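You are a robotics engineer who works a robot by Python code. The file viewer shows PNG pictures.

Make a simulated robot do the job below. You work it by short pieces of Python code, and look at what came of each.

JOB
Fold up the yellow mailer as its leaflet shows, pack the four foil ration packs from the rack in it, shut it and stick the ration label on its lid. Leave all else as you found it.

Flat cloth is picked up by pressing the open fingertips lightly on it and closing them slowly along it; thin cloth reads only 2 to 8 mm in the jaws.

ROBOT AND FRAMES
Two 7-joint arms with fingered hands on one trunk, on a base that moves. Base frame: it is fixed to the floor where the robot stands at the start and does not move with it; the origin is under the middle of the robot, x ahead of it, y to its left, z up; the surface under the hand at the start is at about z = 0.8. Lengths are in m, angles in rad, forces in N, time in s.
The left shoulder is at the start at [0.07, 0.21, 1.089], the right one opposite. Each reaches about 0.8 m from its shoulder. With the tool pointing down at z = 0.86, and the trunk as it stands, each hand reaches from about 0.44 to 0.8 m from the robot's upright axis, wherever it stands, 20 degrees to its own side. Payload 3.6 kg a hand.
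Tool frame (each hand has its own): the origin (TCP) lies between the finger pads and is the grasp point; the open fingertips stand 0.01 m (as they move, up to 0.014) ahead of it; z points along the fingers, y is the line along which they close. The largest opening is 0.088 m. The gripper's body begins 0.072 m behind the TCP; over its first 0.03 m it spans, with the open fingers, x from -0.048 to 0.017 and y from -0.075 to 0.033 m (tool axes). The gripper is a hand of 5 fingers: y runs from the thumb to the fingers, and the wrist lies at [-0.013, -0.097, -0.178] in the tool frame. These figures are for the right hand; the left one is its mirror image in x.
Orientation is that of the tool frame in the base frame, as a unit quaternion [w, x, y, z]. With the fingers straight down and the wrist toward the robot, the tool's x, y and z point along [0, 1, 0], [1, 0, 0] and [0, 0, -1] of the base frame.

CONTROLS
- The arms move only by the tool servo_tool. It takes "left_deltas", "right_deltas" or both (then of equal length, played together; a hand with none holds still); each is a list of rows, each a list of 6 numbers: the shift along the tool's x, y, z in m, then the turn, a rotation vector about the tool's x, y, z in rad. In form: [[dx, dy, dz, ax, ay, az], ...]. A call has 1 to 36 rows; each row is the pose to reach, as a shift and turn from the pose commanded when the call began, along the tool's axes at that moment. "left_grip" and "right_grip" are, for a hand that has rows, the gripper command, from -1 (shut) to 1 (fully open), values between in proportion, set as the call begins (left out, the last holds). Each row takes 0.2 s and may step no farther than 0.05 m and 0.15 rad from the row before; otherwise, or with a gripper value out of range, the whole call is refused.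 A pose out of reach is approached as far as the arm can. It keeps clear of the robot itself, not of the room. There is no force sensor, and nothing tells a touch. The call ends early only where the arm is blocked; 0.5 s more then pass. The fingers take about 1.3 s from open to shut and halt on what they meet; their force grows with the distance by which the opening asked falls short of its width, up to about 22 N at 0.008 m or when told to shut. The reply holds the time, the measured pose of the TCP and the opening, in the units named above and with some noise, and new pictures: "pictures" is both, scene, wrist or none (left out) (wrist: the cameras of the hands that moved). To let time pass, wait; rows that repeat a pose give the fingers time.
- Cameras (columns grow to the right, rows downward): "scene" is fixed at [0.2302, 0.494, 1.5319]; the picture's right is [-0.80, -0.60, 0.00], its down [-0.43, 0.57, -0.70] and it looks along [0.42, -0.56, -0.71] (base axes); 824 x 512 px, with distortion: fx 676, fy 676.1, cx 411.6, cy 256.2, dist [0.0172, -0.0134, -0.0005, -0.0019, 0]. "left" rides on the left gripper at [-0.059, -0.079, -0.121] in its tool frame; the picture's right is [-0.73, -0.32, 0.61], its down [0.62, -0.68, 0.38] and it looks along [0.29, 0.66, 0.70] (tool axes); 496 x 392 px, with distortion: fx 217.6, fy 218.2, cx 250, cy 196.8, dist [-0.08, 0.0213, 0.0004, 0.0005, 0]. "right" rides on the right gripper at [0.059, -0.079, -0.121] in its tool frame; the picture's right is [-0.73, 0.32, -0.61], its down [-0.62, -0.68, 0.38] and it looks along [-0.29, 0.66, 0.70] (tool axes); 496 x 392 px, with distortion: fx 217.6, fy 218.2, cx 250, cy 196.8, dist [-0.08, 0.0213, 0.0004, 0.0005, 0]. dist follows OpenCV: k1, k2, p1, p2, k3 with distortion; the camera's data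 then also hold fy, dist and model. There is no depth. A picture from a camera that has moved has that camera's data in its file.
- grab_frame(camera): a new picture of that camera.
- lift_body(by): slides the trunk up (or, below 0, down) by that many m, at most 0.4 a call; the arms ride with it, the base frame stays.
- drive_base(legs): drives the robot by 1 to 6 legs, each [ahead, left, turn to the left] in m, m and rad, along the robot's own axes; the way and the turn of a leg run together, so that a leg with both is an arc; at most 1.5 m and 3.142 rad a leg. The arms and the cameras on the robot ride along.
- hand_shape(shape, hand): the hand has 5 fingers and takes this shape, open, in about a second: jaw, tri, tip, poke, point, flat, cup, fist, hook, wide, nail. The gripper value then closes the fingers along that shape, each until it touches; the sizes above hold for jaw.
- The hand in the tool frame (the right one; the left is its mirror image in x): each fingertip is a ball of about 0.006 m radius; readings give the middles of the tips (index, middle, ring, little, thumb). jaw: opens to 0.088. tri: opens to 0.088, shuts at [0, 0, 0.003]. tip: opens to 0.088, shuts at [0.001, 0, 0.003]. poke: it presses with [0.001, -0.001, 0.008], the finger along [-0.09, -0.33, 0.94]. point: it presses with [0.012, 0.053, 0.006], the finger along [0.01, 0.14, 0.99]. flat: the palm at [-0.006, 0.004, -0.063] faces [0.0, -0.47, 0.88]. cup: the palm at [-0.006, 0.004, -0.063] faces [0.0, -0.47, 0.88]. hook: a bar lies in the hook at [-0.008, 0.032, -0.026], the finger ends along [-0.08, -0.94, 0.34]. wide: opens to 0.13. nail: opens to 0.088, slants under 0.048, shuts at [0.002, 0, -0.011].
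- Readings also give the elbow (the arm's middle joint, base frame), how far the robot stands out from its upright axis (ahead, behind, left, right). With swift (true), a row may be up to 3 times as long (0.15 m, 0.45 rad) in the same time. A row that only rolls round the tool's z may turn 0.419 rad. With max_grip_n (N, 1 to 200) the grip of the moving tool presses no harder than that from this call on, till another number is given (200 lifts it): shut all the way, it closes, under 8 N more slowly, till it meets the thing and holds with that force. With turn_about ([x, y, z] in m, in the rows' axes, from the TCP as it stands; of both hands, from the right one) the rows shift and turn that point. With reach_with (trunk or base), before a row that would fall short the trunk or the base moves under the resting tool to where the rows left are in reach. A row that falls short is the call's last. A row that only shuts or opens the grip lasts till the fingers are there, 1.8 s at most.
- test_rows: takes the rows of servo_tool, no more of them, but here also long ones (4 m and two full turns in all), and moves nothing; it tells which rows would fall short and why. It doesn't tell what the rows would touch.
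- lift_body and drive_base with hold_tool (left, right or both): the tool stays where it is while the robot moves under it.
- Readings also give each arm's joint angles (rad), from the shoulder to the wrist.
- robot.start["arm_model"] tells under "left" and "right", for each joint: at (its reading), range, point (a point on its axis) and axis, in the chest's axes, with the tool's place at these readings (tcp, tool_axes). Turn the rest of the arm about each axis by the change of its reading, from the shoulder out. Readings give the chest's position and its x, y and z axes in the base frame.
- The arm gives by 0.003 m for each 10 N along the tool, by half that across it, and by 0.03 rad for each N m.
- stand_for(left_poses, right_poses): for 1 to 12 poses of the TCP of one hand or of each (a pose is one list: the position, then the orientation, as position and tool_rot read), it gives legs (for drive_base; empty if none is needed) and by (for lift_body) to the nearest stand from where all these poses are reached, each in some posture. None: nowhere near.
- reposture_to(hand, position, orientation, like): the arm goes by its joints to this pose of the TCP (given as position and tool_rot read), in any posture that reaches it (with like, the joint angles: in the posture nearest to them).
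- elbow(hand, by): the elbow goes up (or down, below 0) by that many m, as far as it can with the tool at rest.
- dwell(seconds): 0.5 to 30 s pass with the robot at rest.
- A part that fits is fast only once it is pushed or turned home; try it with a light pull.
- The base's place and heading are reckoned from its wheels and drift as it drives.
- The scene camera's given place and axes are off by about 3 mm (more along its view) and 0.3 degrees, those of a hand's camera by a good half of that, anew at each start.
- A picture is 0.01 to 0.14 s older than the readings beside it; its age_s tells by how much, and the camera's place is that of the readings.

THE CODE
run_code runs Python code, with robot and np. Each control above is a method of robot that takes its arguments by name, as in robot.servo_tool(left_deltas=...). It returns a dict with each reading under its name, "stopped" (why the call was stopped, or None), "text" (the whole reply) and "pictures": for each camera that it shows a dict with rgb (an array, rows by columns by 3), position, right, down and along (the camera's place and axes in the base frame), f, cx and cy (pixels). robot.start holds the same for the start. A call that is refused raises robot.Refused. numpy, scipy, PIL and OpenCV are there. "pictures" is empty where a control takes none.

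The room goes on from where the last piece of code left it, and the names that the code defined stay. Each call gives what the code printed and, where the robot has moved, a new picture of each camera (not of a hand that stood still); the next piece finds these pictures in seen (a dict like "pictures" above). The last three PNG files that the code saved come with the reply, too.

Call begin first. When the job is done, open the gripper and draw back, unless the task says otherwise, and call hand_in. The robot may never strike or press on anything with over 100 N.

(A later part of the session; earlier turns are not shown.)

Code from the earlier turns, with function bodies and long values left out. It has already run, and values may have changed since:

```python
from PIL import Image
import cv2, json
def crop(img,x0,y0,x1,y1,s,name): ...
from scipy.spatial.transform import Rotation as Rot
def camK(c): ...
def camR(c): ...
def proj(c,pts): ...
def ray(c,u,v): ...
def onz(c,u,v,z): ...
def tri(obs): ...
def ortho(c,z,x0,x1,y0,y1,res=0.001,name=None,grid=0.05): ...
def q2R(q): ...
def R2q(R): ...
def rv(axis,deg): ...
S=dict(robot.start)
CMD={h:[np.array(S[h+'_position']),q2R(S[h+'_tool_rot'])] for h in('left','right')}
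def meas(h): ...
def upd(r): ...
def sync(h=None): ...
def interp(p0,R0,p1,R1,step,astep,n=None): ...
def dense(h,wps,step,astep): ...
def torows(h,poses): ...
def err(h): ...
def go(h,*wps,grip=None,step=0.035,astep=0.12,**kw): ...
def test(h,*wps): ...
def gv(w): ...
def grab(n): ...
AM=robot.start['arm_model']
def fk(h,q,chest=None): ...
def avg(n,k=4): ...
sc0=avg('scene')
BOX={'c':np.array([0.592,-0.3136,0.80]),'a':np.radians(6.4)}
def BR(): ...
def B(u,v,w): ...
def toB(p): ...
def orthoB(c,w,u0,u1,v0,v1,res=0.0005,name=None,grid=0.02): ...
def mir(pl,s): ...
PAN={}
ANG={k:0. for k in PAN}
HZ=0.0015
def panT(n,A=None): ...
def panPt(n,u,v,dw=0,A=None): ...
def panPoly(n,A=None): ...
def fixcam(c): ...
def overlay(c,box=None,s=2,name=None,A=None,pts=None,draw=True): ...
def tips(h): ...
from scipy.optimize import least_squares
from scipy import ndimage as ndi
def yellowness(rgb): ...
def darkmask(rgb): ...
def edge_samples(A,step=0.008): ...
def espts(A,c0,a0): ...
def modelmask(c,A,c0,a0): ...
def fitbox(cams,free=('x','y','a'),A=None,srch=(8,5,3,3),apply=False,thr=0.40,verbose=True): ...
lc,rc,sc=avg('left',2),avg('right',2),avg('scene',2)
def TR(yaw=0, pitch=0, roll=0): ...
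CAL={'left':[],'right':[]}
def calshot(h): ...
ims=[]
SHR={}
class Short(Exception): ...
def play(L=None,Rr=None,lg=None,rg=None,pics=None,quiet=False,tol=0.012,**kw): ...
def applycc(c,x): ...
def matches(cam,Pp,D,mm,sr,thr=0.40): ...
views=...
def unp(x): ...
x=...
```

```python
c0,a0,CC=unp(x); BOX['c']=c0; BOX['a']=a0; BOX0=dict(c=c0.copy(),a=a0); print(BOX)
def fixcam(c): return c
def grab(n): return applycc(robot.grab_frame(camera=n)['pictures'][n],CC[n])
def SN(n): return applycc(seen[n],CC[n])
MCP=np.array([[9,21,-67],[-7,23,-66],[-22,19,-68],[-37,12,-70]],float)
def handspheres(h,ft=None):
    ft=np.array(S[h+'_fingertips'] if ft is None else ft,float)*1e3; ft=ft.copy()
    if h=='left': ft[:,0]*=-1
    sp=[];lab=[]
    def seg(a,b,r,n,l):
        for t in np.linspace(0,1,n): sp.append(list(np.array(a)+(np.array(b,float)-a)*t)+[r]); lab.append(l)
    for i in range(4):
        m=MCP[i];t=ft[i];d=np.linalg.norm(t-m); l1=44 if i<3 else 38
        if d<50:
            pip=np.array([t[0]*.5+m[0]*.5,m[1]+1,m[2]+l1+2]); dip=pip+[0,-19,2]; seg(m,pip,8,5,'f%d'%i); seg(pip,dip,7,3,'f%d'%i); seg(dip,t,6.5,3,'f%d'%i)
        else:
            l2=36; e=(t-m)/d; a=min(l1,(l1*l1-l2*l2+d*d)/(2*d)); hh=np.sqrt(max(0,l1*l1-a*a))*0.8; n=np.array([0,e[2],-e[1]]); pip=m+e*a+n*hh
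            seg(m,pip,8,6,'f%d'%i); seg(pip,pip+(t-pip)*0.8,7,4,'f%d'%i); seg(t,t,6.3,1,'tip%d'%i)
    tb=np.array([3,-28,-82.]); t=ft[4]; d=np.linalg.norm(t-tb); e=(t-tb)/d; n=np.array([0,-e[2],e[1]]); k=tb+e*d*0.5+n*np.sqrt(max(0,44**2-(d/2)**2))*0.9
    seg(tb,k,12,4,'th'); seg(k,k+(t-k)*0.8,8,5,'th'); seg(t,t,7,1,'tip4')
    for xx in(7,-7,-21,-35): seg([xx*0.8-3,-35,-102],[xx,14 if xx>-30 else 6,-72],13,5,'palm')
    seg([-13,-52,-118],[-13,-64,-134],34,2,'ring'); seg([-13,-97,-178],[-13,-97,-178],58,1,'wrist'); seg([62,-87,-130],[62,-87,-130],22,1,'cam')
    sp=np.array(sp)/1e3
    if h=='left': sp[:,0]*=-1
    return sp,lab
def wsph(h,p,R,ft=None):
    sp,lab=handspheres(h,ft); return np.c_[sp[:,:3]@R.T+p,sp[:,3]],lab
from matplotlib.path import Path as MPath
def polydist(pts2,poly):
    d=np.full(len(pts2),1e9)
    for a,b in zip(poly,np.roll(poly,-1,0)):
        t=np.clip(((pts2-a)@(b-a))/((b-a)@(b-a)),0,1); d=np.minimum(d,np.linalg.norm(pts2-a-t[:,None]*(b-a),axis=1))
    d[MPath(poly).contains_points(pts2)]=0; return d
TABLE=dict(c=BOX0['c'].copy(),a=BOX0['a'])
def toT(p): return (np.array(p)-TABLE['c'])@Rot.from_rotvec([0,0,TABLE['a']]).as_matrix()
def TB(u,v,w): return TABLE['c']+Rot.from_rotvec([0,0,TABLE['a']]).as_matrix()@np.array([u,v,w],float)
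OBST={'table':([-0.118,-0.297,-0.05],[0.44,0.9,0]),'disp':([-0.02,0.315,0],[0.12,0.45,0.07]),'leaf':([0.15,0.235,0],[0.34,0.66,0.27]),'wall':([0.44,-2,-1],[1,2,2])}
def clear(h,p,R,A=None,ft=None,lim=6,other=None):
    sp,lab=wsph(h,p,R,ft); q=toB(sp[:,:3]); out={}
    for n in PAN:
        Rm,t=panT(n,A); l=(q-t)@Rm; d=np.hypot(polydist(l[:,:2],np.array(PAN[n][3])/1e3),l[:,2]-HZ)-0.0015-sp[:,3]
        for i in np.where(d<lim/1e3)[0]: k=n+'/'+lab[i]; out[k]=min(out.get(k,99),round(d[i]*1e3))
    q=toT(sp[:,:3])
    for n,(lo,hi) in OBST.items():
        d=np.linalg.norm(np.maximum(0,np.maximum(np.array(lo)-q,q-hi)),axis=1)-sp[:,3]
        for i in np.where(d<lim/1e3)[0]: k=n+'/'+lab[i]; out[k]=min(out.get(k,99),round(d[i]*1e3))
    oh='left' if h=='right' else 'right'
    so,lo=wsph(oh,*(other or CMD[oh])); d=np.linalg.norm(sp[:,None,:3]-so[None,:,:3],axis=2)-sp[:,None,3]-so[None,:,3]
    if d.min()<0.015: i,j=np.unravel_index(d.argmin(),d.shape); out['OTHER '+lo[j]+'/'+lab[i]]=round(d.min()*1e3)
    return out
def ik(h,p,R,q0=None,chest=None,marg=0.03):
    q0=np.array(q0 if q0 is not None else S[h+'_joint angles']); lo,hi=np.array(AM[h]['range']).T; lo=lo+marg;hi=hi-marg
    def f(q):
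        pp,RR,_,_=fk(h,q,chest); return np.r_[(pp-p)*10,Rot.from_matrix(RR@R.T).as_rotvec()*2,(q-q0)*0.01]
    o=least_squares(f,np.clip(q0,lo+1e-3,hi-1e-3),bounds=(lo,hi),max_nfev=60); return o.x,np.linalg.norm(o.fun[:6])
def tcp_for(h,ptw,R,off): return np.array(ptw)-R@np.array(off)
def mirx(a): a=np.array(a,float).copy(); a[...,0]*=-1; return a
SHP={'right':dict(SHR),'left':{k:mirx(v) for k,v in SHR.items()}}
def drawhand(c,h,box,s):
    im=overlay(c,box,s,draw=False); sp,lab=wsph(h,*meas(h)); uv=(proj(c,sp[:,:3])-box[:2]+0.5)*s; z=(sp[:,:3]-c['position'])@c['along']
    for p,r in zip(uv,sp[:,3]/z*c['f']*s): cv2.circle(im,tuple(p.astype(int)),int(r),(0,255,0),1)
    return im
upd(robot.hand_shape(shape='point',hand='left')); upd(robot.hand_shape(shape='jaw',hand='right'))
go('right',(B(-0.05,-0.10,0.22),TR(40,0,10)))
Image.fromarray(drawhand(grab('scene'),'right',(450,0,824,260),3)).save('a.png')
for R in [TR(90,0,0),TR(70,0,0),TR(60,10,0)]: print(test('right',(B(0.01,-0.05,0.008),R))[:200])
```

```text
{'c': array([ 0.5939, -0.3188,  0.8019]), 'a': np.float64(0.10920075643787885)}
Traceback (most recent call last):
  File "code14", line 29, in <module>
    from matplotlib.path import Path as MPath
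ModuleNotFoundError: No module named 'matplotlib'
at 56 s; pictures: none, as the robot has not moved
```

```python
def polydist(pts2,poly):
    d=np.full(len(pts2),1e9); ins=np.zeros(len(pts2),bool)
    for a,b in zip(poly,np.roll(poly,-1,0)):
        t=np.clip(((pts2-a)@(b-a))/((b-a)@(b-a)),0,1); d=np.minimum(d,np.linalg.norm(pts2-a-t[:,None]*(b-a),axis=1))
        if a[1]!=b[1]: ins^=((a[1]>pts2[:,1])!=(b[1]>pts2[:,1]))&(pts2[:,0]<(b[0]-a[0])*(pts2[:,1]-a[1])/(b[1]-a[1])+a[0])
    d[ins]=0; return d
TABLE=dict(c=BOX0['c'].copy(),a=BOX0['a'])
def toT(p): return (np.array(p)-TABLE['c'])@Rot.from_rotvec([0,0,TABLE['a']]).as_matrix()
def TB(u,v,w): return TABLE['c']+Rot.from_rotvec([0,0,TABLE['a']]).as_matrix()@np.array([u,v,w],float)
OBST={'table':([-0.118,-0.297,-0.05],[0.44,0.9,0]),'disp':([-0.02,0.315,0],[0.12,0.45,0.07]),'leaf':([0.15,0.235,0],[0.34,0.66,0.27]),'wall':([0.44,-2,-1],[1,2,2])}
def clear(h,p,R,A=None,ft=None,lim=6,other=None):
    sp,lab=wsph(h,p,R,ft); q=toB(sp[:,:3]); out={}
    for n in PAN:
        Rm,t=panT(n,A); l=(q-t)@Rm; d=np.hypot(polydist(l[:,:2],np.array(PAN[n][3])/1e3),l[:,2]-HZ)-0.0015-sp[:,3]
        for i in np.where(d<lim/1e3)[0]: k=n+'/'+lab[i]; out[k]=min(out.get(k,99),round(d[i]*1e3))
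    q=toT(sp[:,:3])
    for n,(lo,hi) in OBST.items():
        d=np.linalg.norm(np.maximum(0,np.maximum(np.array(lo)-q,q-hi)),axis=1)-sp[:,3]
        for i in np.where(d<lim/1e3)[0]: k=n+'/'+lab[i]; out[k]=min(out.get(k,99),round(d[i]*1e3))
    oh='left' if h=='right' else 'right'
    so,lo=wsph(oh,*(other or CMD[oh])); d=np.linalg.norm(sp[:,None,:3]-so[None,:,:3],axis=2)-sp[:,None,3]-so[None,:,3]
    if d.min()<0.015: i,j=np.unravel_index(d.argmin(),d.shape); out['OTHER '+lo[j]+'/'+lab[i]]=round(d.min()*1e3)
    return out
def ik(h,p,R,q0=None,chest=None,marg=0.03):
    q0=np.array(q0 if q0 is not None else S[h+'_joint angles']); lo,hi=np.array(AM[h]['range']).T; lo=lo+marg;hi=hi-marg
    def f(q):
        pp,RR,_,_=fk(h,q,chest); return np.r_[(pp-p)*10,Rot.from_matrix(RR@R.T).as_rotvec()*2,(q-q0)*0.01]
    o=least_squares(f,np.clip(q0,lo+1e-3,hi-1e-3),bounds=(lo,hi),max_nfev=60); return o.x,np.linalg.norm(o.fun[:6])
def mirx(a): a=np.array(a,float).copy(); a[...,0]*=-1; return a
SHP={'right':dict(SHR),'left':{k:mirx(v) for k,v in SHR.items()}}
def drawhand(c,h,box,s):
    im=overlay(c,box,s,draw=False); sp,lab=wsph(h,*meas(h)); uv=(proj(c,sp[:,:3])-box[:2]+0.5)*s; z=(sp[:,:3]-c['position'])@c['along']
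    for p,r in zip(uv,sp[:,3]/z*c['f']*s): cv2.circle(im,tuple(p.astype(int)),int(r),(0,255,0),1)
    return im
upd(robot.hand_shape(shape='point',hand='left')); upd(robot.hand_shape(shape='jaw',hand='right'))
go('right',(B(-0.02,-0.05,0.20),TR(30,0,10)))
Image.fromarray(drawhand(grab('scene'),'right',(450,0,824,260),3)).save('a.png')
for R in [TR(90,0,0),TR(70,0,0),TR(60,10,0)]: print(test('right',(B(0.01,-0.05,0.008),R))[:200])
print(S['left_joint angles'],S['right_joint angles'])
```

```text
right B [-19.9 -49.6 198.6] errB [ 0.1  0.4 -1.4] deg [ 0.2  0.3 -0.1] op 0.0875 t 60.3
every row is in reach
right fingertips at the last pose, as now bent (base frame): [[0.598, -0.319, 0.807], [0.612, -0.317, 0.806], [0.625, -0.315, 0.808], [0.639, -0.316, 0.825], [0.614, -0.418, 0.80
every row is in reach
right fingertips at the last pose, as now bent (base frame): [[0.615, -0.319, 0.807], [0.629, -0.321, 0.806], [0.642, -0.324, 0.808], [0.655, -0.329, 0.825], [0.596, -0.417, 0.80
every row is in reach
right fingertips at the last pose, as now bent (base frame): [[0.623, -0.321, 0.816], [0.636, -0.326, 0.815], [0.649, -0.332, 0.817], [0.659, -0.341, 0.833], [0.588, -0.413, 0.79
[1.522, 1.175, -1.737, 2.513, 0.763, -1.014, 1.648] [1.703, 0.742, -1.857, 1.915, 1.234, -0.759, 0.89]
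at 60 s; pictures: scene, right, left, a.png
```

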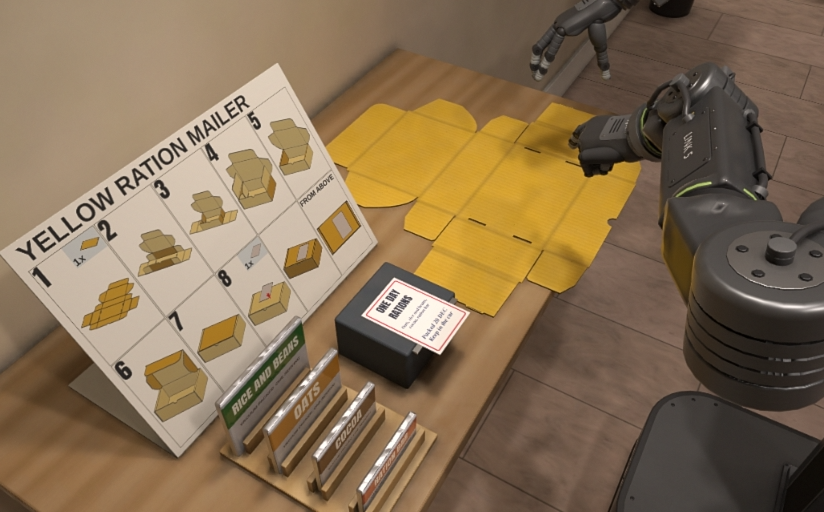

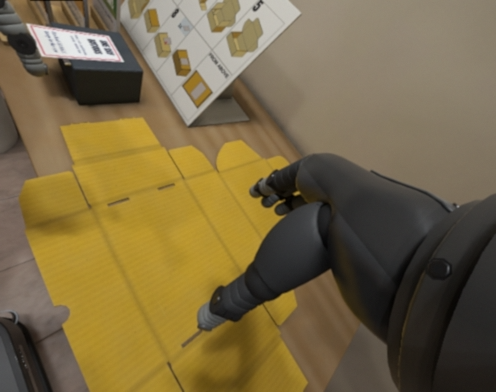

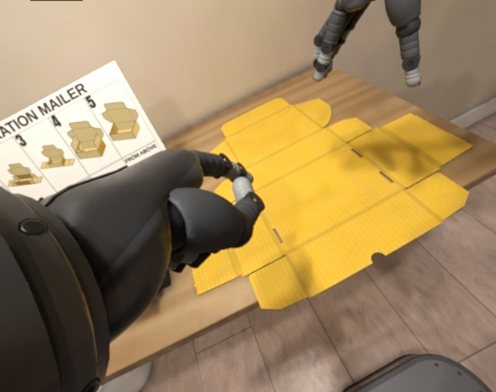

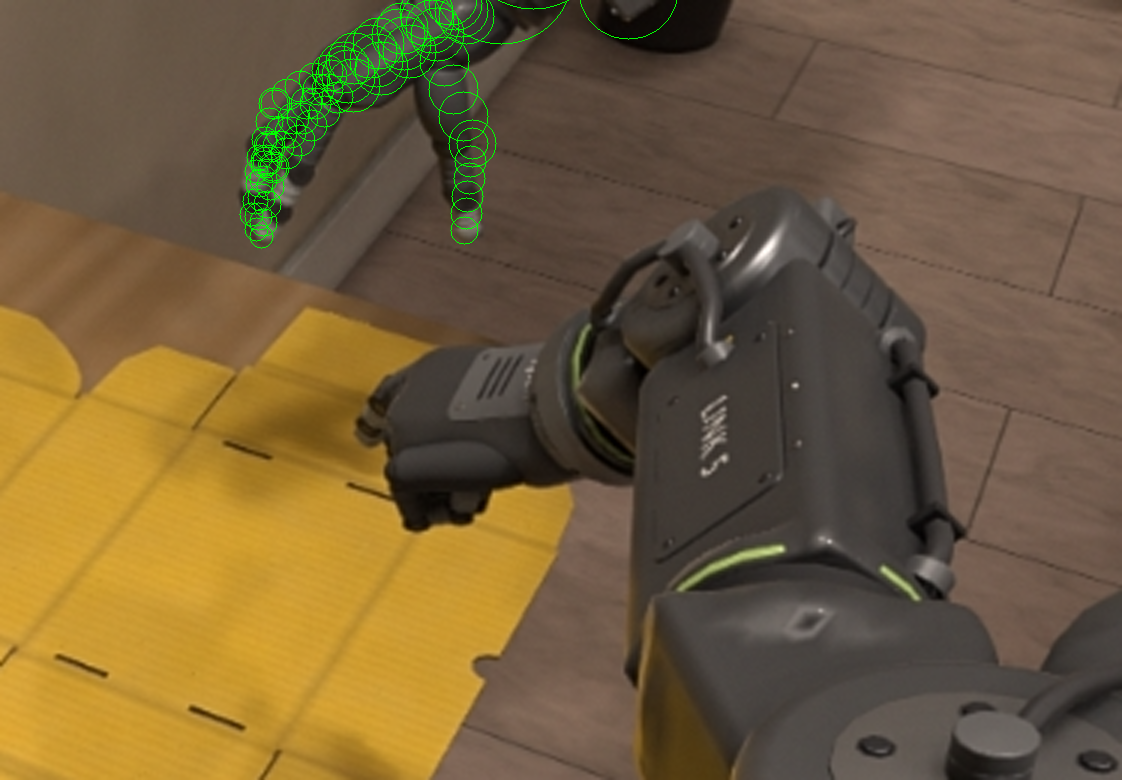

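```python
Rh=TR(80,-1,0)
go('right',(B(0.015,-0.05,0.04),Rh))
for w in [0.020,0.015,0.013,0.011,0.009,0.007]:
    go('right',(B(0.015,-0.05,w),Rh),step=0.01,quiet=True)
    print(w,np.round(toB(meas('right')[0])*1e3,1),np.round(toB(tips('right'))[:,2]*1e3,1),np.round(np.array(S['right_fingertips'])[[1,4]]*1e3,1).tolist())
```

```text
right B [ 14.7 -50.3  39.7] errB [-0.3 -0.3 -0.3] deg [-0.   0.2  0.2] op 0.0875 t 62.3
0.02 [ 15.5 -51.4  19.4] [16.3 14.8 16.9 34.6 19.7] [[-8.2, 49.4, 3.7], [0.1, -51.7, 0.7]]
0.015 [ 15.3 -49.7  13.9] [10.8  9.3 11.4 29.1 14.2] [[-8.2, 49.4, 3.7], [0.1, -51.7, 0.7]]
0.013 [ 14.7 -50.7  12. ] [ 8.8  7.4  9.5 27.2 12.3] [[-8.2, 49.4, 3.7], [0.1, -51.7, 0.7]]
0.011 [ 13.9 -50.6  10. ] [ 6.8  5.4  7.5 25.2 10.3] [[-8.2, 49.4, 3.7], [0.1, -51.7, 0.7]]
0.009 [ 13.7 -51.    9.5] [ 6.5  5.1  7.3 25.   9.5] [[-8.2, 49.4, 3.7], [0.1, -51.7, 0.7]]
0.007 [ 15.4 -49.8  10.3] [ 7.9  6.5  8.7 26.4  9.7] [[-8.2, 49.4, 3.7], [0.1, -51.7, 0.7]]
at 66 s; pictures: scene, right
```

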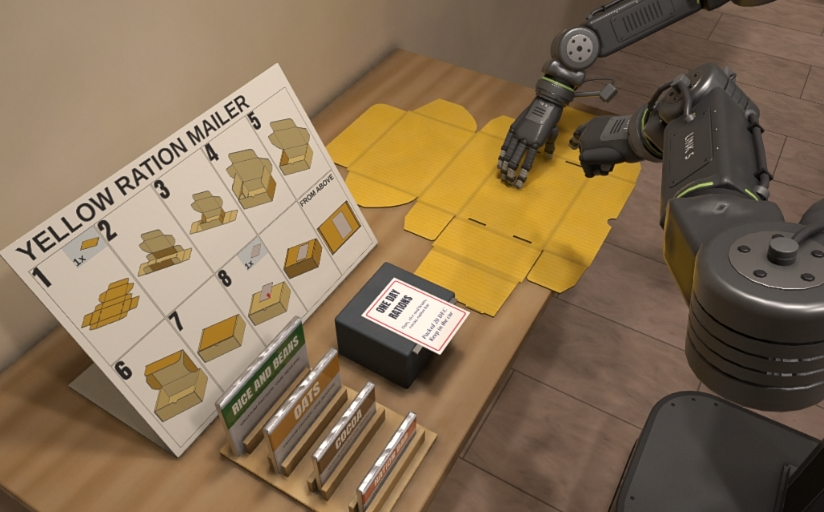

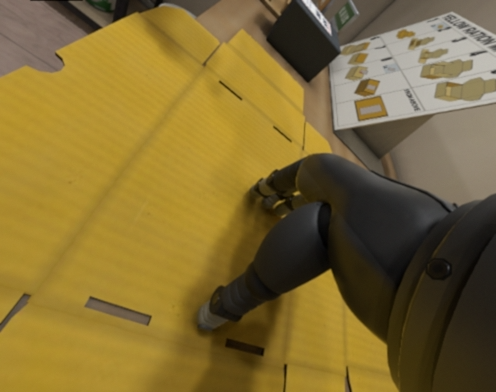

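```python
DZ=-0.0015
BOX['c'][2]=0.800; BOX0['c'][2]=0.8; TABLE['c'][2]=0.8
_applycc=applycc
def applycc(c,x):
    c=_applycc(c,x); c['position']=c['position']+[0,0,DZ]; return c
def tipoff(h,i=0): return np.array(S[h+'_fingertips'][i])
def at(h,b,R,off=None):
    off=tipoff(h) if off is None else np.array(off)
    return (B(*(np.array(b,float)/1e3))-R@off,R)
def Fpt(th,r,v,d=8):
    t=np.radians(th); return (-74-r*np.cos(t)-d*np.sin(t),v,1.5+r*np.sin(t)-d*np.cos(t))
Rl=TR(-45,30,0)
path=[(-185,60,100),(-185,50,-22),(-134,40,-22)]+[Fpt(t,58,40) for t in(0,15,30,45,60,75,90)]
wp=[at('left',b,Rl) for b in path]
print(test('left',*wp)[:300])
for b,w,t in zip(path,wp,(0,0,0,0,15,30,45,60,75,90)): print(np.round(b),clear('left',*w,A=dict(ANG,F=t)))
```

```text
left hand would fall short: row 1 (row 1: joint 4 at its end (1 is at the shoulder); short by 0.147 m and 0.873 rad; another posture of the arm reaches the last pose; with reach_with the robot looks for a place from which the rows are in reach)
left fingertips at the last pose, as now bent (base fra
[-185   60  100] {}
[-185   50  -22] {}
[-134   40  -22] {'F/f0': -6, 'F/f1': -4, 'F/f2': -9, 'F/f3': -7, 'eFL/f2': 4, 'eFL/f3': -9, 'eFL/palm': 4}
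[-132.   40.   -6.] {'F/f0': -6, 'F/tip0': 0, 'F/f1': -5, 'F/f2': -5, 'F/f3': -8, 'F/tip4': 2, 'eFL/f2': 3, 'eFL/f3': -4}
[-132.   40.    9.] {'F/f0': -5, 'F/tip0': 0, 'F/f1': -8, 'F/f2': -7, 'F/f3': -7, 'F/tip4': 5, 'eFL/f3': -4}
[-128.   40.   24.] {'F/f0': -8, 'F/tip0': 0, 'F/f1': -4, 'F/f2': -9, 'F/f3': -7, 'eFL/f3': -7}
[-121.   40.   37.] {'F/f0': -6, 'F/tip0': 0, 'F/f1': 0, 'F/f2': -5, 'F/f3': -9, 'eFL/f3': -8}
[-110.   40.   48.] {'F/f0': -2, 'F/tip0': 0, 'F/f1': 5, 'F/f2': -1, 'F/f3': -5, 'eFL/f3': -4}
[-97.  40.  55.] {'F/f0': 1, 'F/tip0': 0, 'F/f2': 1, 'F/f3': -2, 'eFL/f3': 0}
[-82.  40.  60.] {'F/f0': 2, 'F/tip0': 0, 'F/f2': 2, 'F/f3': 0, 'eFL/f3': 2}
at 66 s; pictures: scene
```

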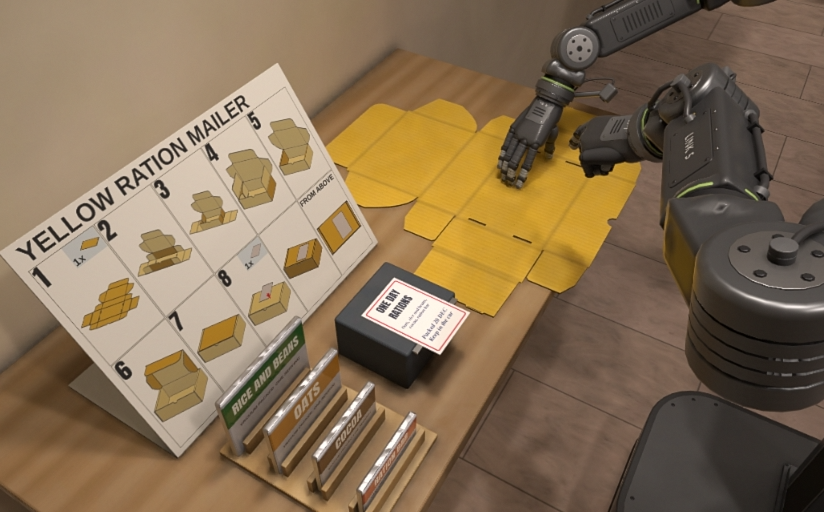

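```python
Rl=TR(-15,38,0)
path=[(-120,130,110),(-180,70,50),(-180,50,-24),(-135,40,-24)]+[Fpt(t,59,40) for t in(0,15,30,45,60,75,90)]
wp=[at('left',b,Rl) for b in path]; wp[0]=at('left',path[0],TR(-5,5,-15))
print(test('left',*wp)[:300])
for b,w,t in zip(path,wp,(0,0,0,0,0,15,30,45,60,75,90)): print(np.round(b),clear('left',*w,A=dict(ANG,F=t)))
```

```text
left hand would fall short: row 1 (row 1: joint 4 at its end (1 is at the shoulder); short by 0.083 m and 0.122 rad; another posture of the arm reaches the last pose; with reach_with the robot looks for a place from which the rows are in reach)
left fingertips at the last pose, as now bent (base fra
[-120  130  110] {}
[-180   70   50] {}
[-180   50  -24] {}
[-135   40  -24] {'F/f0': -1}
[-133.   40.   -6.] {'F/f0': -6, 'F/tip0': 0}
[-133.   40.    9.] {'F/f0': -8, 'F/tip0': 0}
[-129.   40.   24.] {'F/f0': -6, 'F/tip0': 0}
[-121.   40.   38.] {'F/f0': -2, 'F/tip0': 0}
[-110.   40.   49.] {'F/f0': 1, 'F/tip0': 0}
[-97.  40.  56.] {'F/f0': 2, 'F/tip0': 0}
[-82.  40.  60.] {'F/f0': 4, 'F/tip0': 0}
at 66 s; pictures: scene
```

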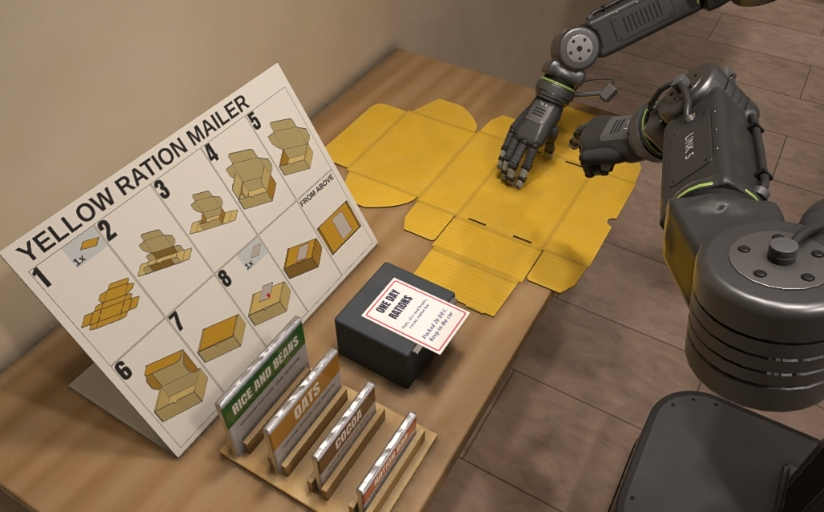

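```python
def wristB(h,p,R): return toB(p+R@np.array([0.0126 if h=='left' else -0.0126,-0.0968,-0.1778]))
def shB(h): return toB(fk(h,S[h+'_joint angles'])[2][1])
print(shB('left'),shB('right'),wristB('left',*meas('left')),np.linalg.norm(wristB('left',*meas('left'))-shB('left')))
for w in wp: print(wristB('left',*w),np.linalg.norm(wristB('left',*w)-shB('left')))
print(test('left',(B(-0.13,0.13,0.12),None),*wp[1:])[:300])
print(S['chest position'])
```

```text
[-0.4727  0.2172  0.4139] [-0.47   -0.2034  0.4138] [-0.2339  0.2162  0.3641] 0.24390557459278045
[-0.276   0.2138  0.2616] 0.2486853331461187
[-0.3926  0.1525  0.0984] 0.3318492044621804
[-0.3926  0.1325  0.0244] 0.40654520592307164
[-0.3476  0.1225  0.0244] 0.41988103502105906
[-0.3456  0.1225  0.0419] 0.40432402815217655
[-0.3457  0.1225  0.0574] 0.39005155635394534
[-0.3417  0.1225  0.0724] 0.37772253086365076
[-0.334   0.1225  0.0859] 0.3684091295497138
[-0.323   0.1225  0.097 ] 0.36299684616860944
[-0.3096  0.1225  0.1048] 0.3620336331622719
[-0.2946  0.1225  0.1089] 0.3656197510663478
every row is in reach
left fingertips at the last pose, as now bent (base frame): [[0.508, -0.291, 0.86], [0.436, -0.26, 0.861], [0.433, -0.246, 0.864], [0.433, -0.236, 0.866], [0.472, -0.289, 0.861]]
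[0.0577, -0.3707, 1.2136]
at 66 s; pictures: scene
```

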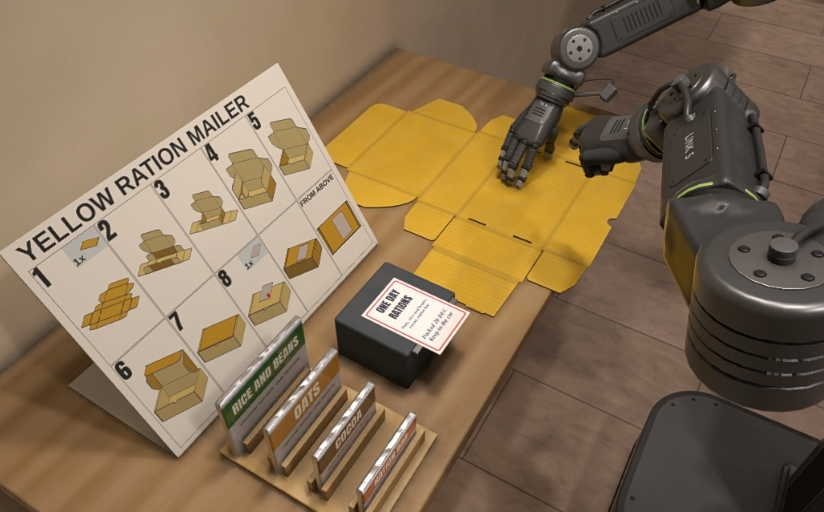

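```python
go('left',(B(-0.13,0.13,0.12),None),*wp[1:3])
go('left',wp[3],step=0.015)
go('left',*wp[4:8],step=0.008)
def view(box=(380,60,760,340),s=2.5,name='a.png',hands=(),draw=True):
    c=grab('scene'); im=overlay(c,box,s,draw=draw); Image.fromarray(im).save(name); return c
ANG['F']=45; view();
```

```text
left B [-219.2   69.8  -56.6] errB [-2.8 -2.5 -0.4] deg [ 0.1 -0.3 -0.3] op 0.0 t 68.8
left B [-172.5   58.9  -57.9] errB [-1.  -3.4 -1.7] deg [ 0.  -0.1 -0.3] op 0.0 t 70.3
left B [-160.6   59.1    4.1] errB [-2.7 -3.2 -1.3] deg [ 0.1 -0.3 -0.3] op 0.0804 t 72.5
at 73 s; pictures: scene, right, left, a.png
```

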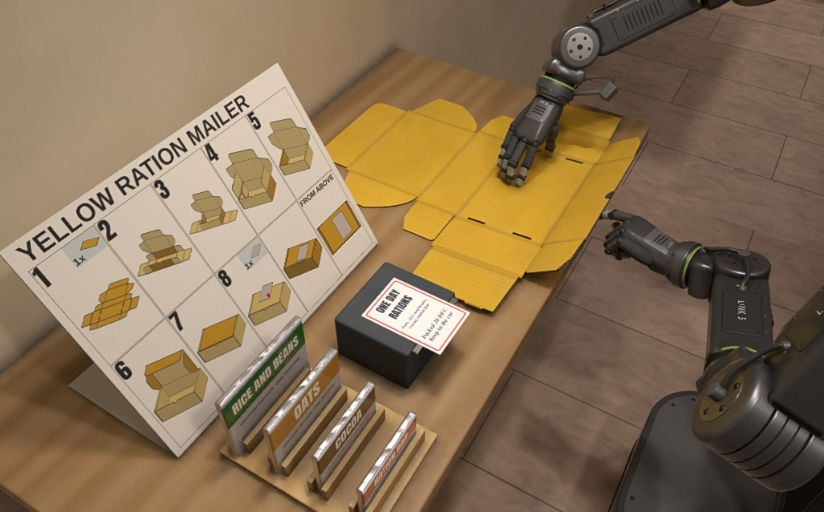

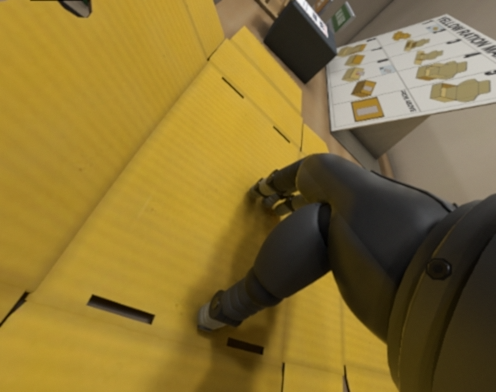

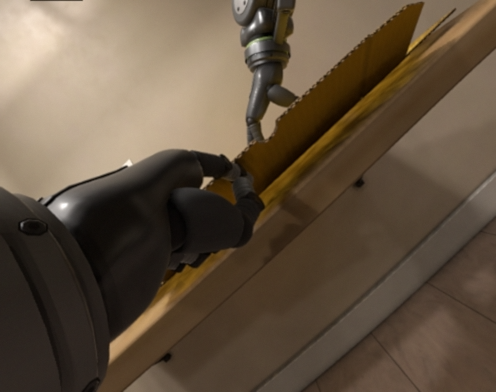

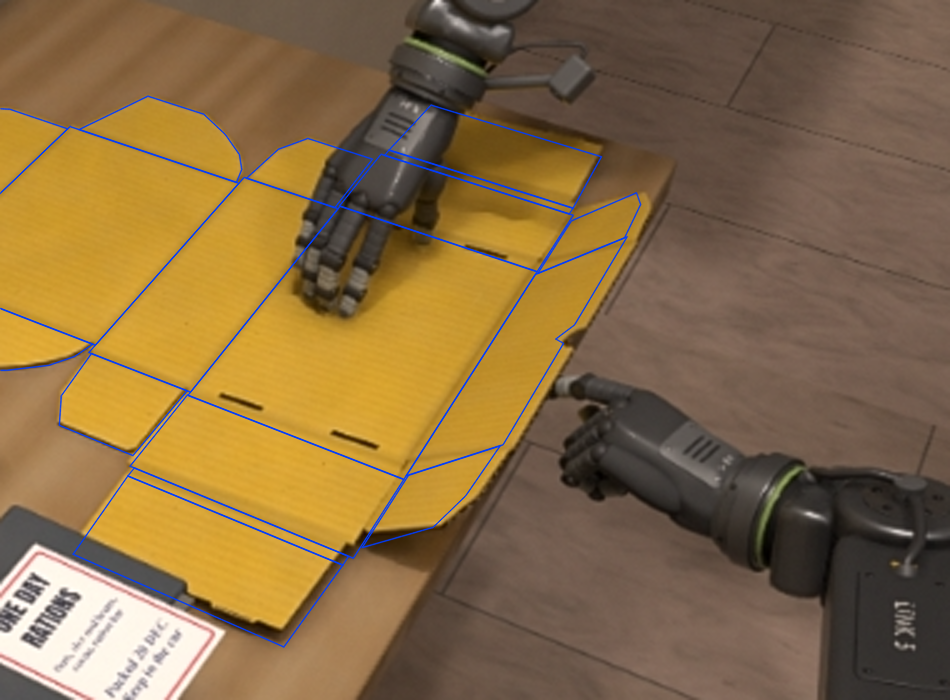

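```python
upd(robot.dwell(seconds=0.5))
print(toB(meas('right')[0]),err('right'),S['right_fingertips']); print(toB(tips('left')))
c=avg('scene',3); Image.fromarray(overlay(c,(400,90,660,330),5,draw=False)).save('a.png')
c=avg('right',3); Image.fromarray(overlay(c,None,2.5)).save('b.png')
```

```text
[ 0.0149 -0.0497  0.0154] (array([-0.0001,  0.0003,  0.0065]), array([ 1.3414, -0.0789, -0.2699])) [[0.0044, 0.049, 0.0023], [-0.0082, 0.0494, 0.0037], [-0.0228, 0.0501, 0.0015], [-0.0359, 0.048, -0.0162], [0.0004, -0.0485, 0.0004]]
[[-0.1239  0.0368  0.0372]
 [-0.192   0.0761  0.0387]
 [-0.1922  0.0892  0.0415]
 [-0.1919  0.1007  0.0432]
 [-0.1583  0.0431  0.0378]]
at 76 s; pictures: scene, left, a.png, b.png
```

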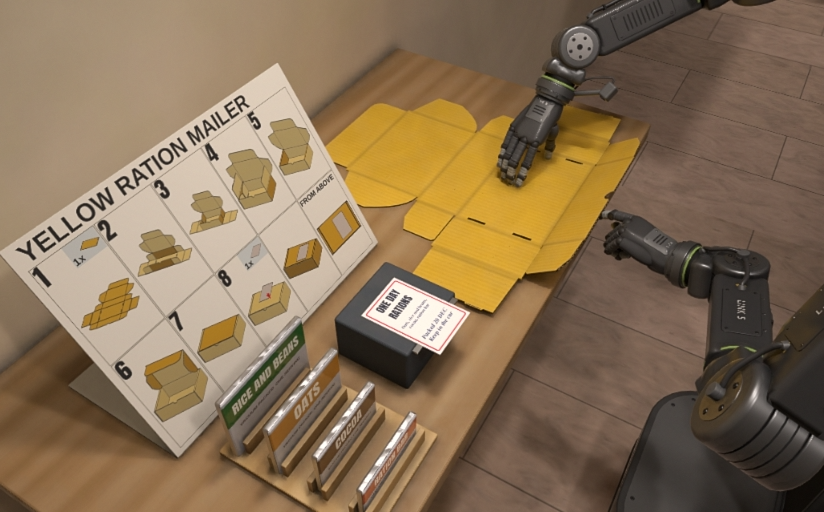

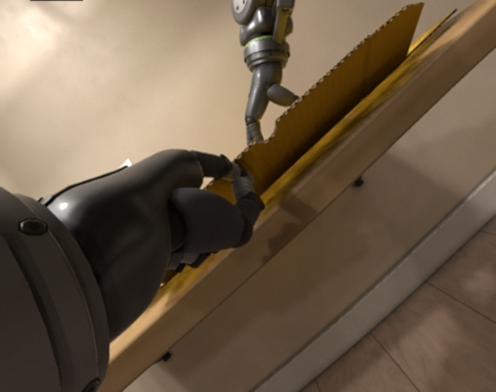

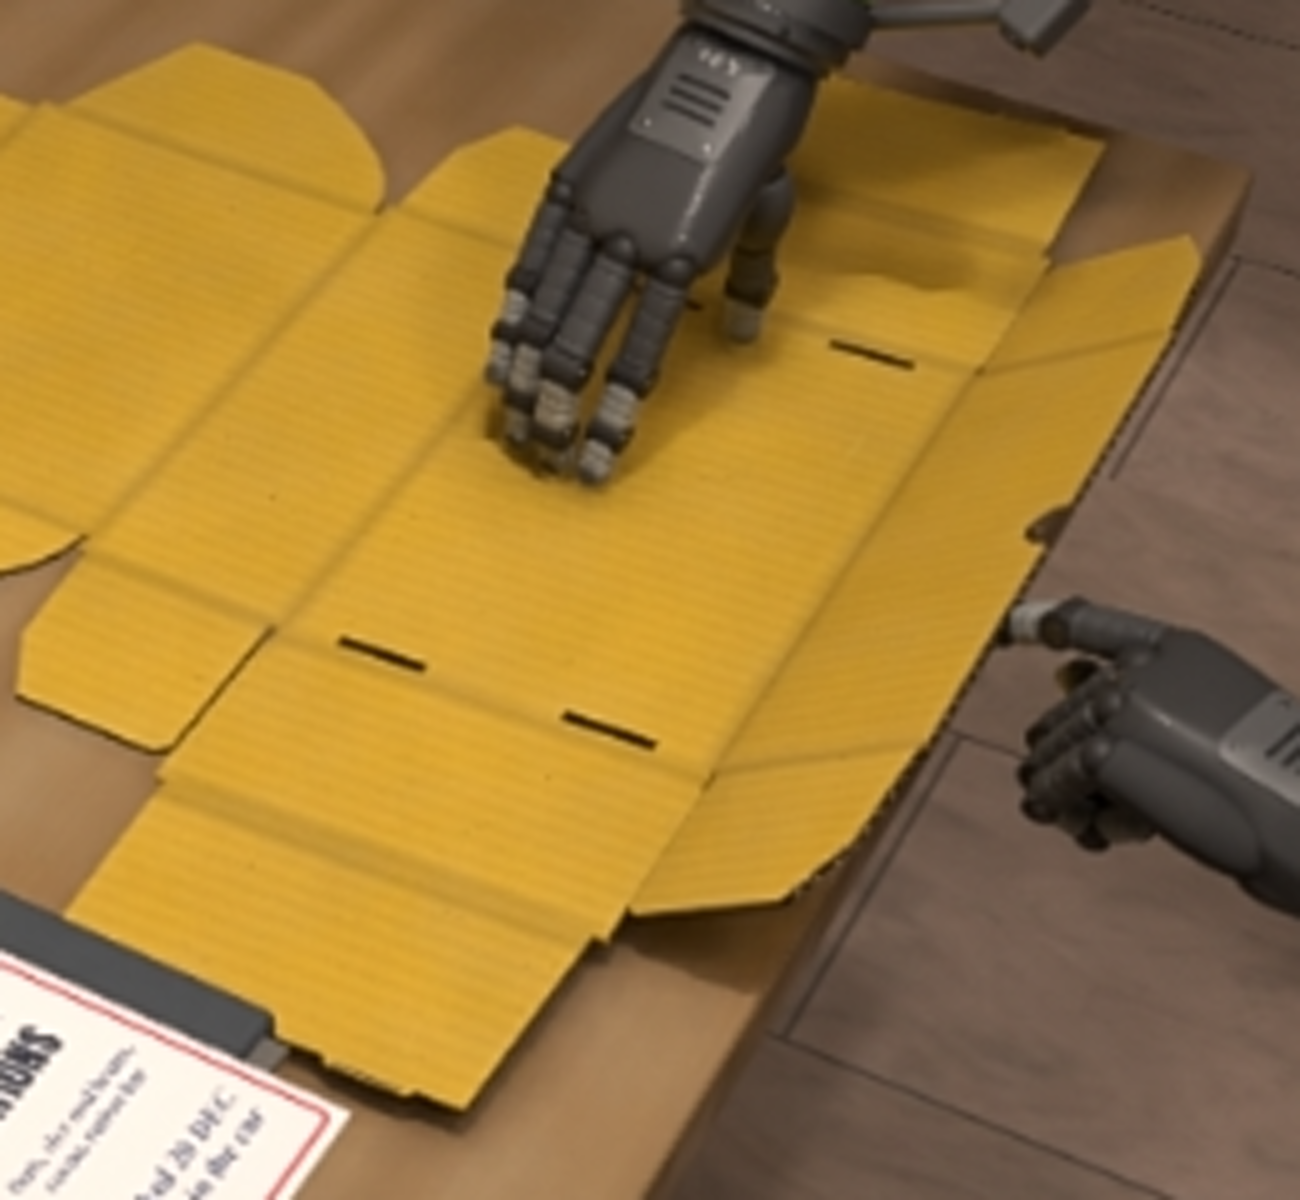

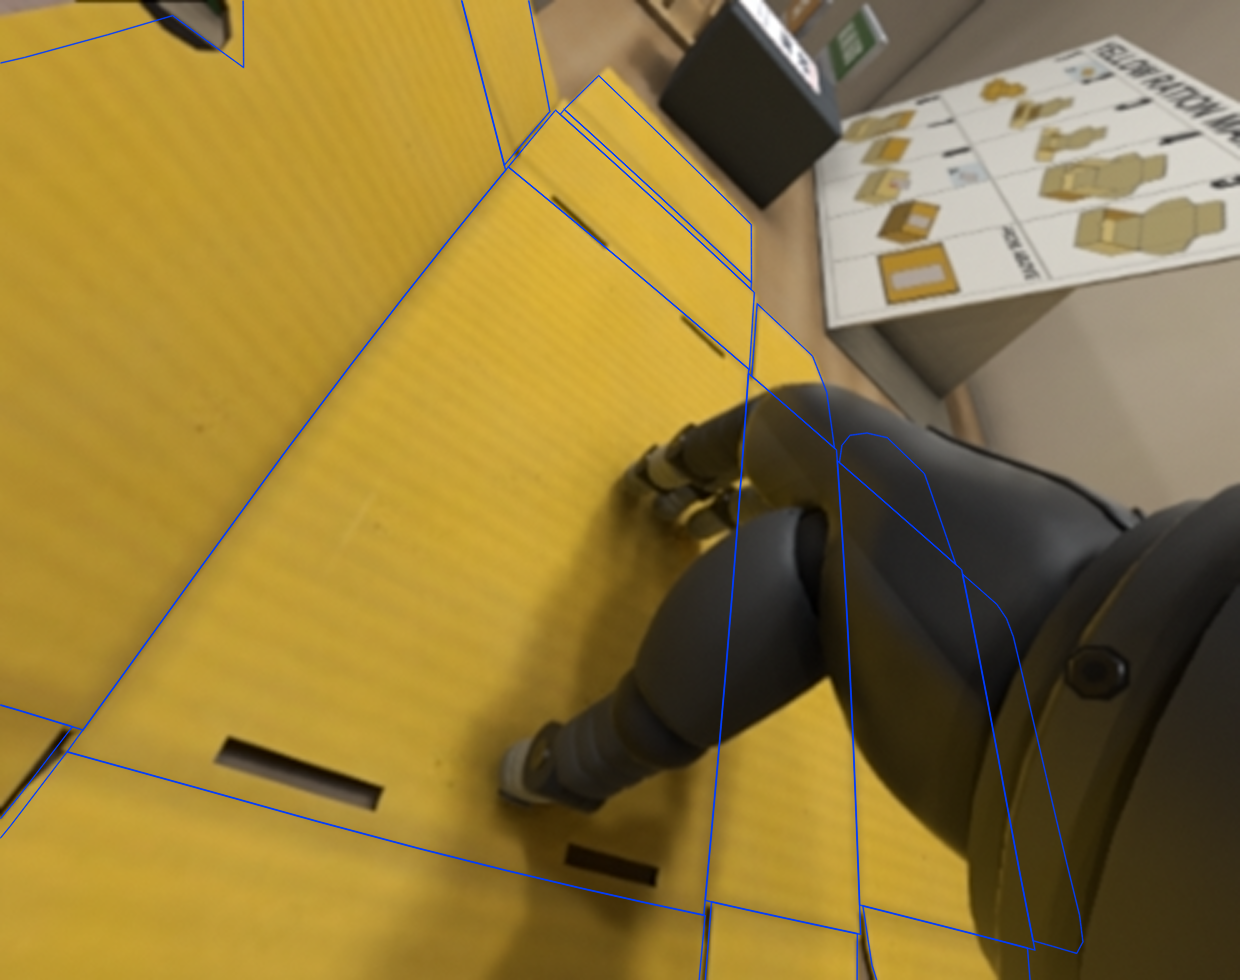

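```python
go('left',*wp[8:11],step=0.008)
print(err('right'))
ANG['F']=90; c1=grab('scene'); r1=grab('right')
go('left',at('left',(-150,40,60),Rl),step=0.015)
upd(robot.dwell(seconds=1.0))
c2=grab('scene'); r2=grab('right'); print(err('right'))
fitbox([c1,r1],('x','y','a','F'))
Image.fromarray(np.hstack([overlay(c1,(480,100,700,320),3.5),overlay(c2,(480,100,700,320),3.5)])).save('a.png')
```

```text
left B [-121.8   59.2   26.4] errB [-3.4 -3.1 -1.9] deg [ 0.1 -0.2 -0.3] op 0.0804 t 79.4
(array([0.0004, 0.0005, 0.0057]), array([ 1.456 , -0.0826, -0.2699]))
left B [-188.3   59.2   28.9] errB [-1.7 -3.1 -0.7] deg [ 0.1 -0.1 -0.1] op 0.0804 t 81.0
(array([0.0002, 0.0011, 0.003 ]), array([ 0.9939, -0.1832, -0.3834]))
fit {'x': 1.3, 'y': 2.2, 'a': -1.0, 'F': 84.0} n [123, 51] med 0.8
at 82 s; pictures: scene, right, left, a.png
```

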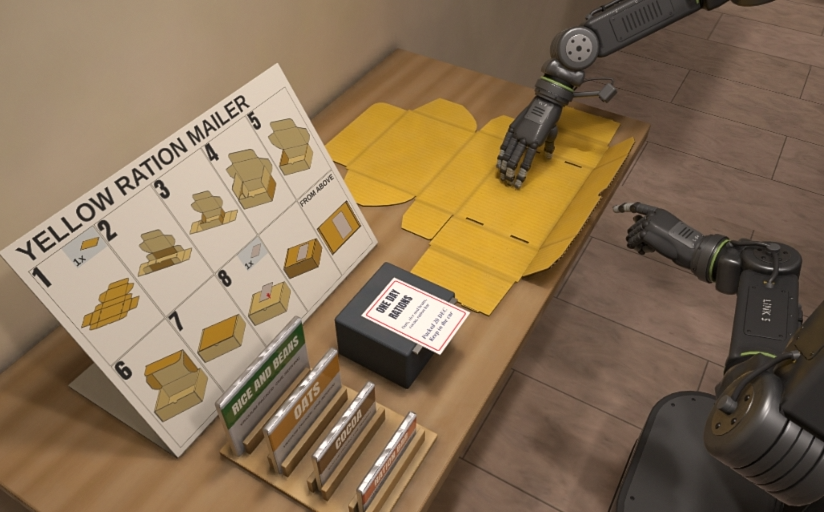

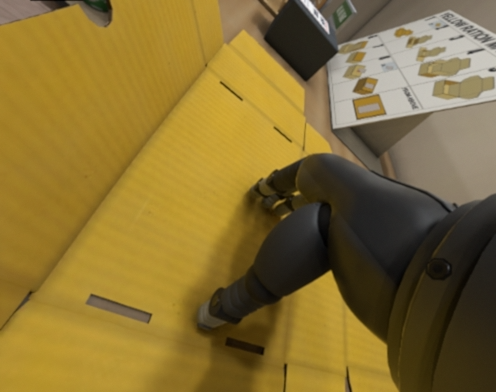

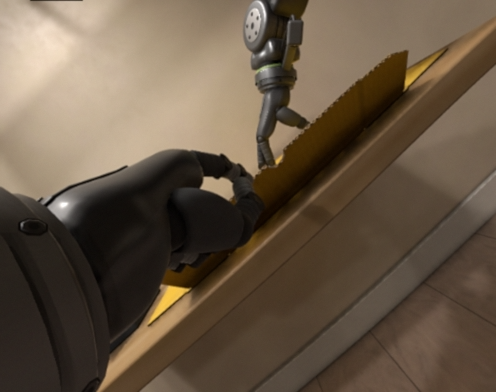

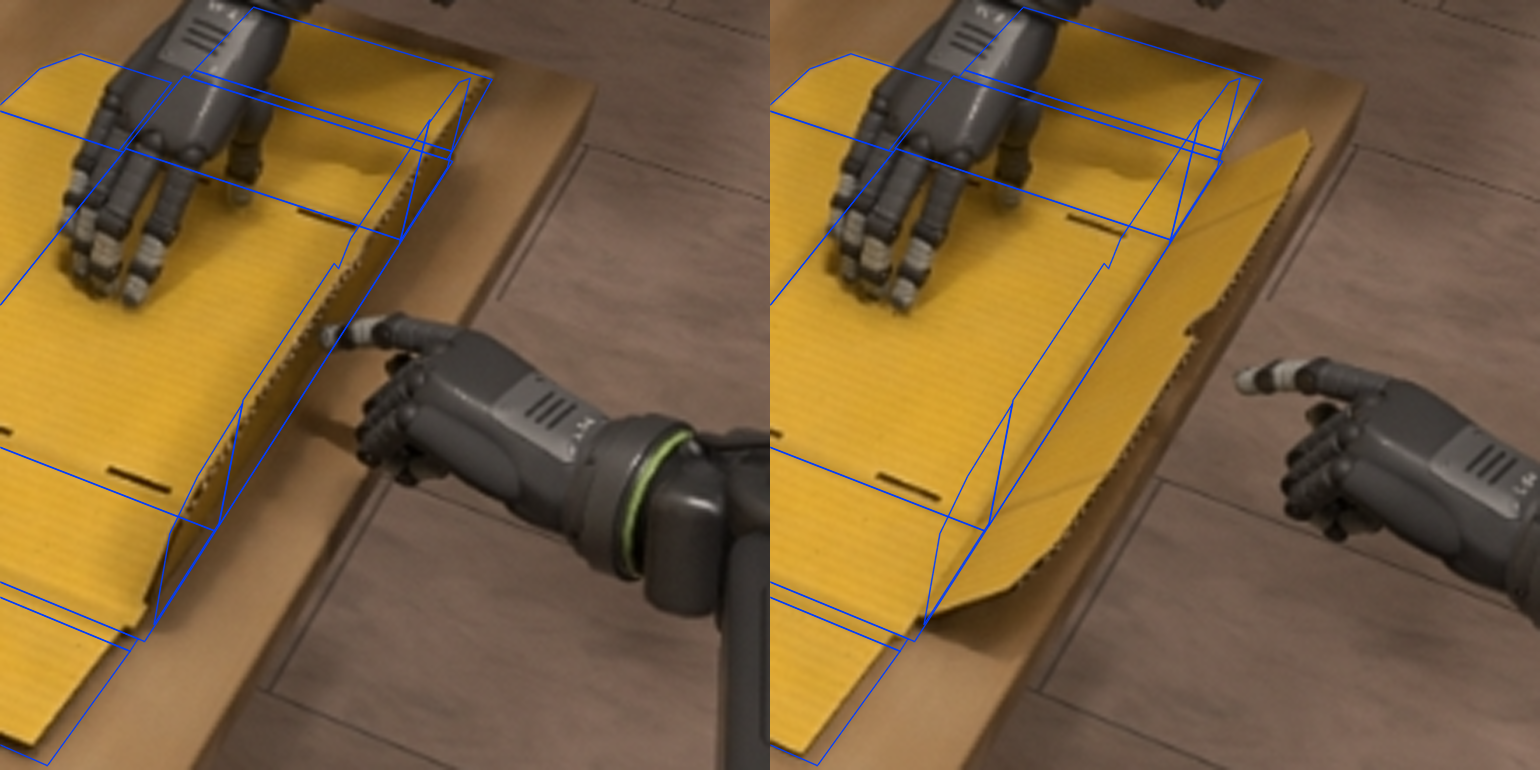

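```python
ANG['F']=50; fitbox([c2,r2],('x','y','a','F'),apply=True)
print(BOX['c']-BOX0['c'],np.degrees(BOX['a']-BOX0['a']))
Rl2=TR(-15,25,0)
wp=[at('left',Fpt(t,60,20),Rl if t<90 else Rl2) for t in(60,75,90,105,118,130)]
for w,t in zip(wp,(60,75,90,105,118,130)): print(clear('left',*w,A=dict(ANG,F=t)))
go('left',*wp,step=0.008)
upd(robot.dwell(seconds=1.0))
c1=grab('scene'); r1=grab('right'); print(err('right'))
go('left',*wp[-2:1:-1],at('left',(-140,20,70),Rl2),step=0.015)
upd(robot.dwell(seconds=1.0))
c2=grab('scene'); r2=grab('right')
Image.fromarray(np.hstack([overlay(c1,(480,100,700,320),3.5,A=dict(ANG,F=125)),overlay(c2,(480,100,700,320),3.5,A=dict(ANG,F=90))])).save('a.png')
```

```text
fit {'x': 2.5, 'y': 0.9, 'a': -0.7, 'F': 49.2} n [163, 54] med 0.92
[0.0025 0.0009 0.    ] -0.6990199616123748
{'F/f0': 1, 'F/tip0': 0}
{'F/f0': 2, 'F/tip0': 0}
{'F/f0': 3, 'F/tip0': 0}
{'F/f0': 4, 'F/tip0': 0}
{'F/f0': 5, 'F/tip0': 0}
{'F/f0': 6, 'F/tip0': 0}
left B [-85.1  39.4  30.4] errB [-1.8 -4.7 -1. ] deg [ 0.3 -0.4 -0.1] op 0.0804 t 86.1
(array([0.0008, 0.0013, 0.0037]), array([ 1.2269, -0.0751, -0.2699]))
left B [-184.6   42.6   45.6] errB [-1.6 -1.3 -1.9] deg [ 0.4 -0.1 -0.1] op 0.0807 t 89.3
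at 90 s; pictures: scene, left, a.png
```

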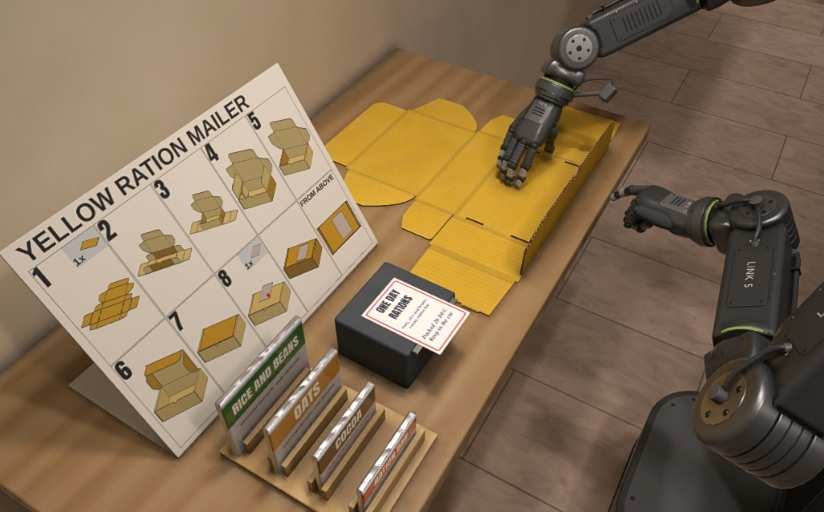

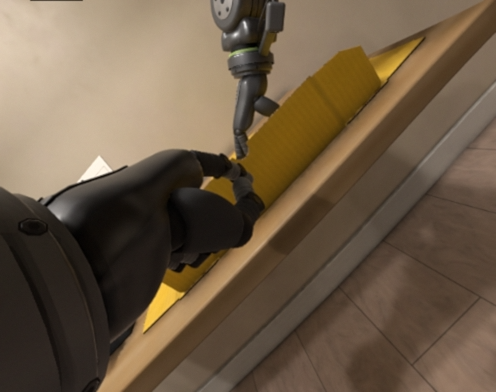

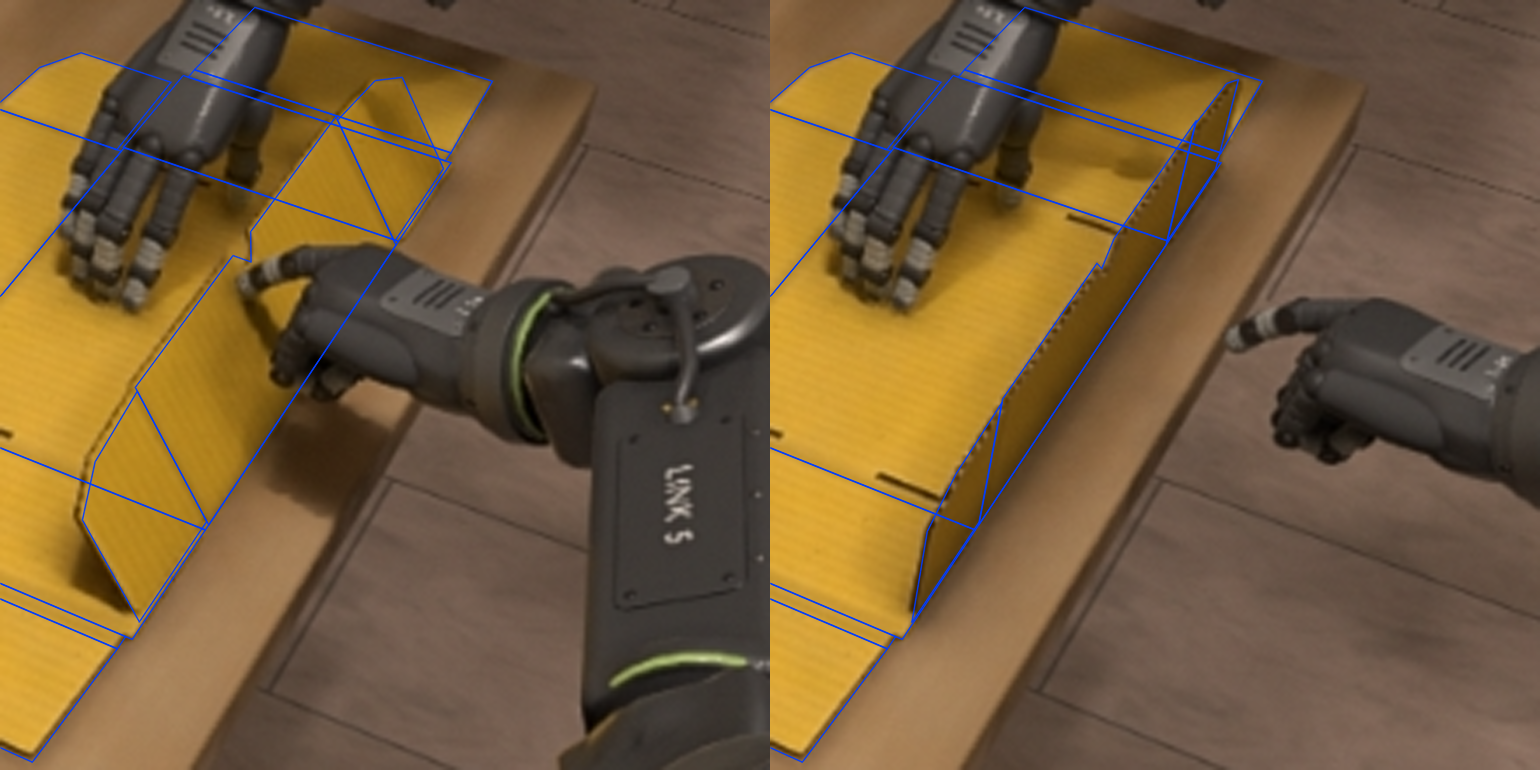

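```python
ANG['F']=90
p,R=CMD['right']
go('right',(p+BR()@[0,-0.04,0.001],R),step=0.008)
c=grab('scene'); BOX['c']=BOX['c']+BR()@[0,-0.04,0]; fitbox([c],('x','y','a'),apply=True,srch=(10,6,3,3))
print(toT(BOX['c']),np.degrees(BOX['a']-TABLE['a'])); view();
```

```text
right B [ 11.  -89.9  12.1] errB [-2.   0.6  2.2] deg [1.1 0.  0.1] op 0.0823 t 92.0
fit {'x': -4.9, 'y': 40.9, 'a': -0.1} n [136] med 0.63
[0.0018 0.0018 0.    ] -0.8416534632857964
at 92 s; pictures: scene, right, a.png
```

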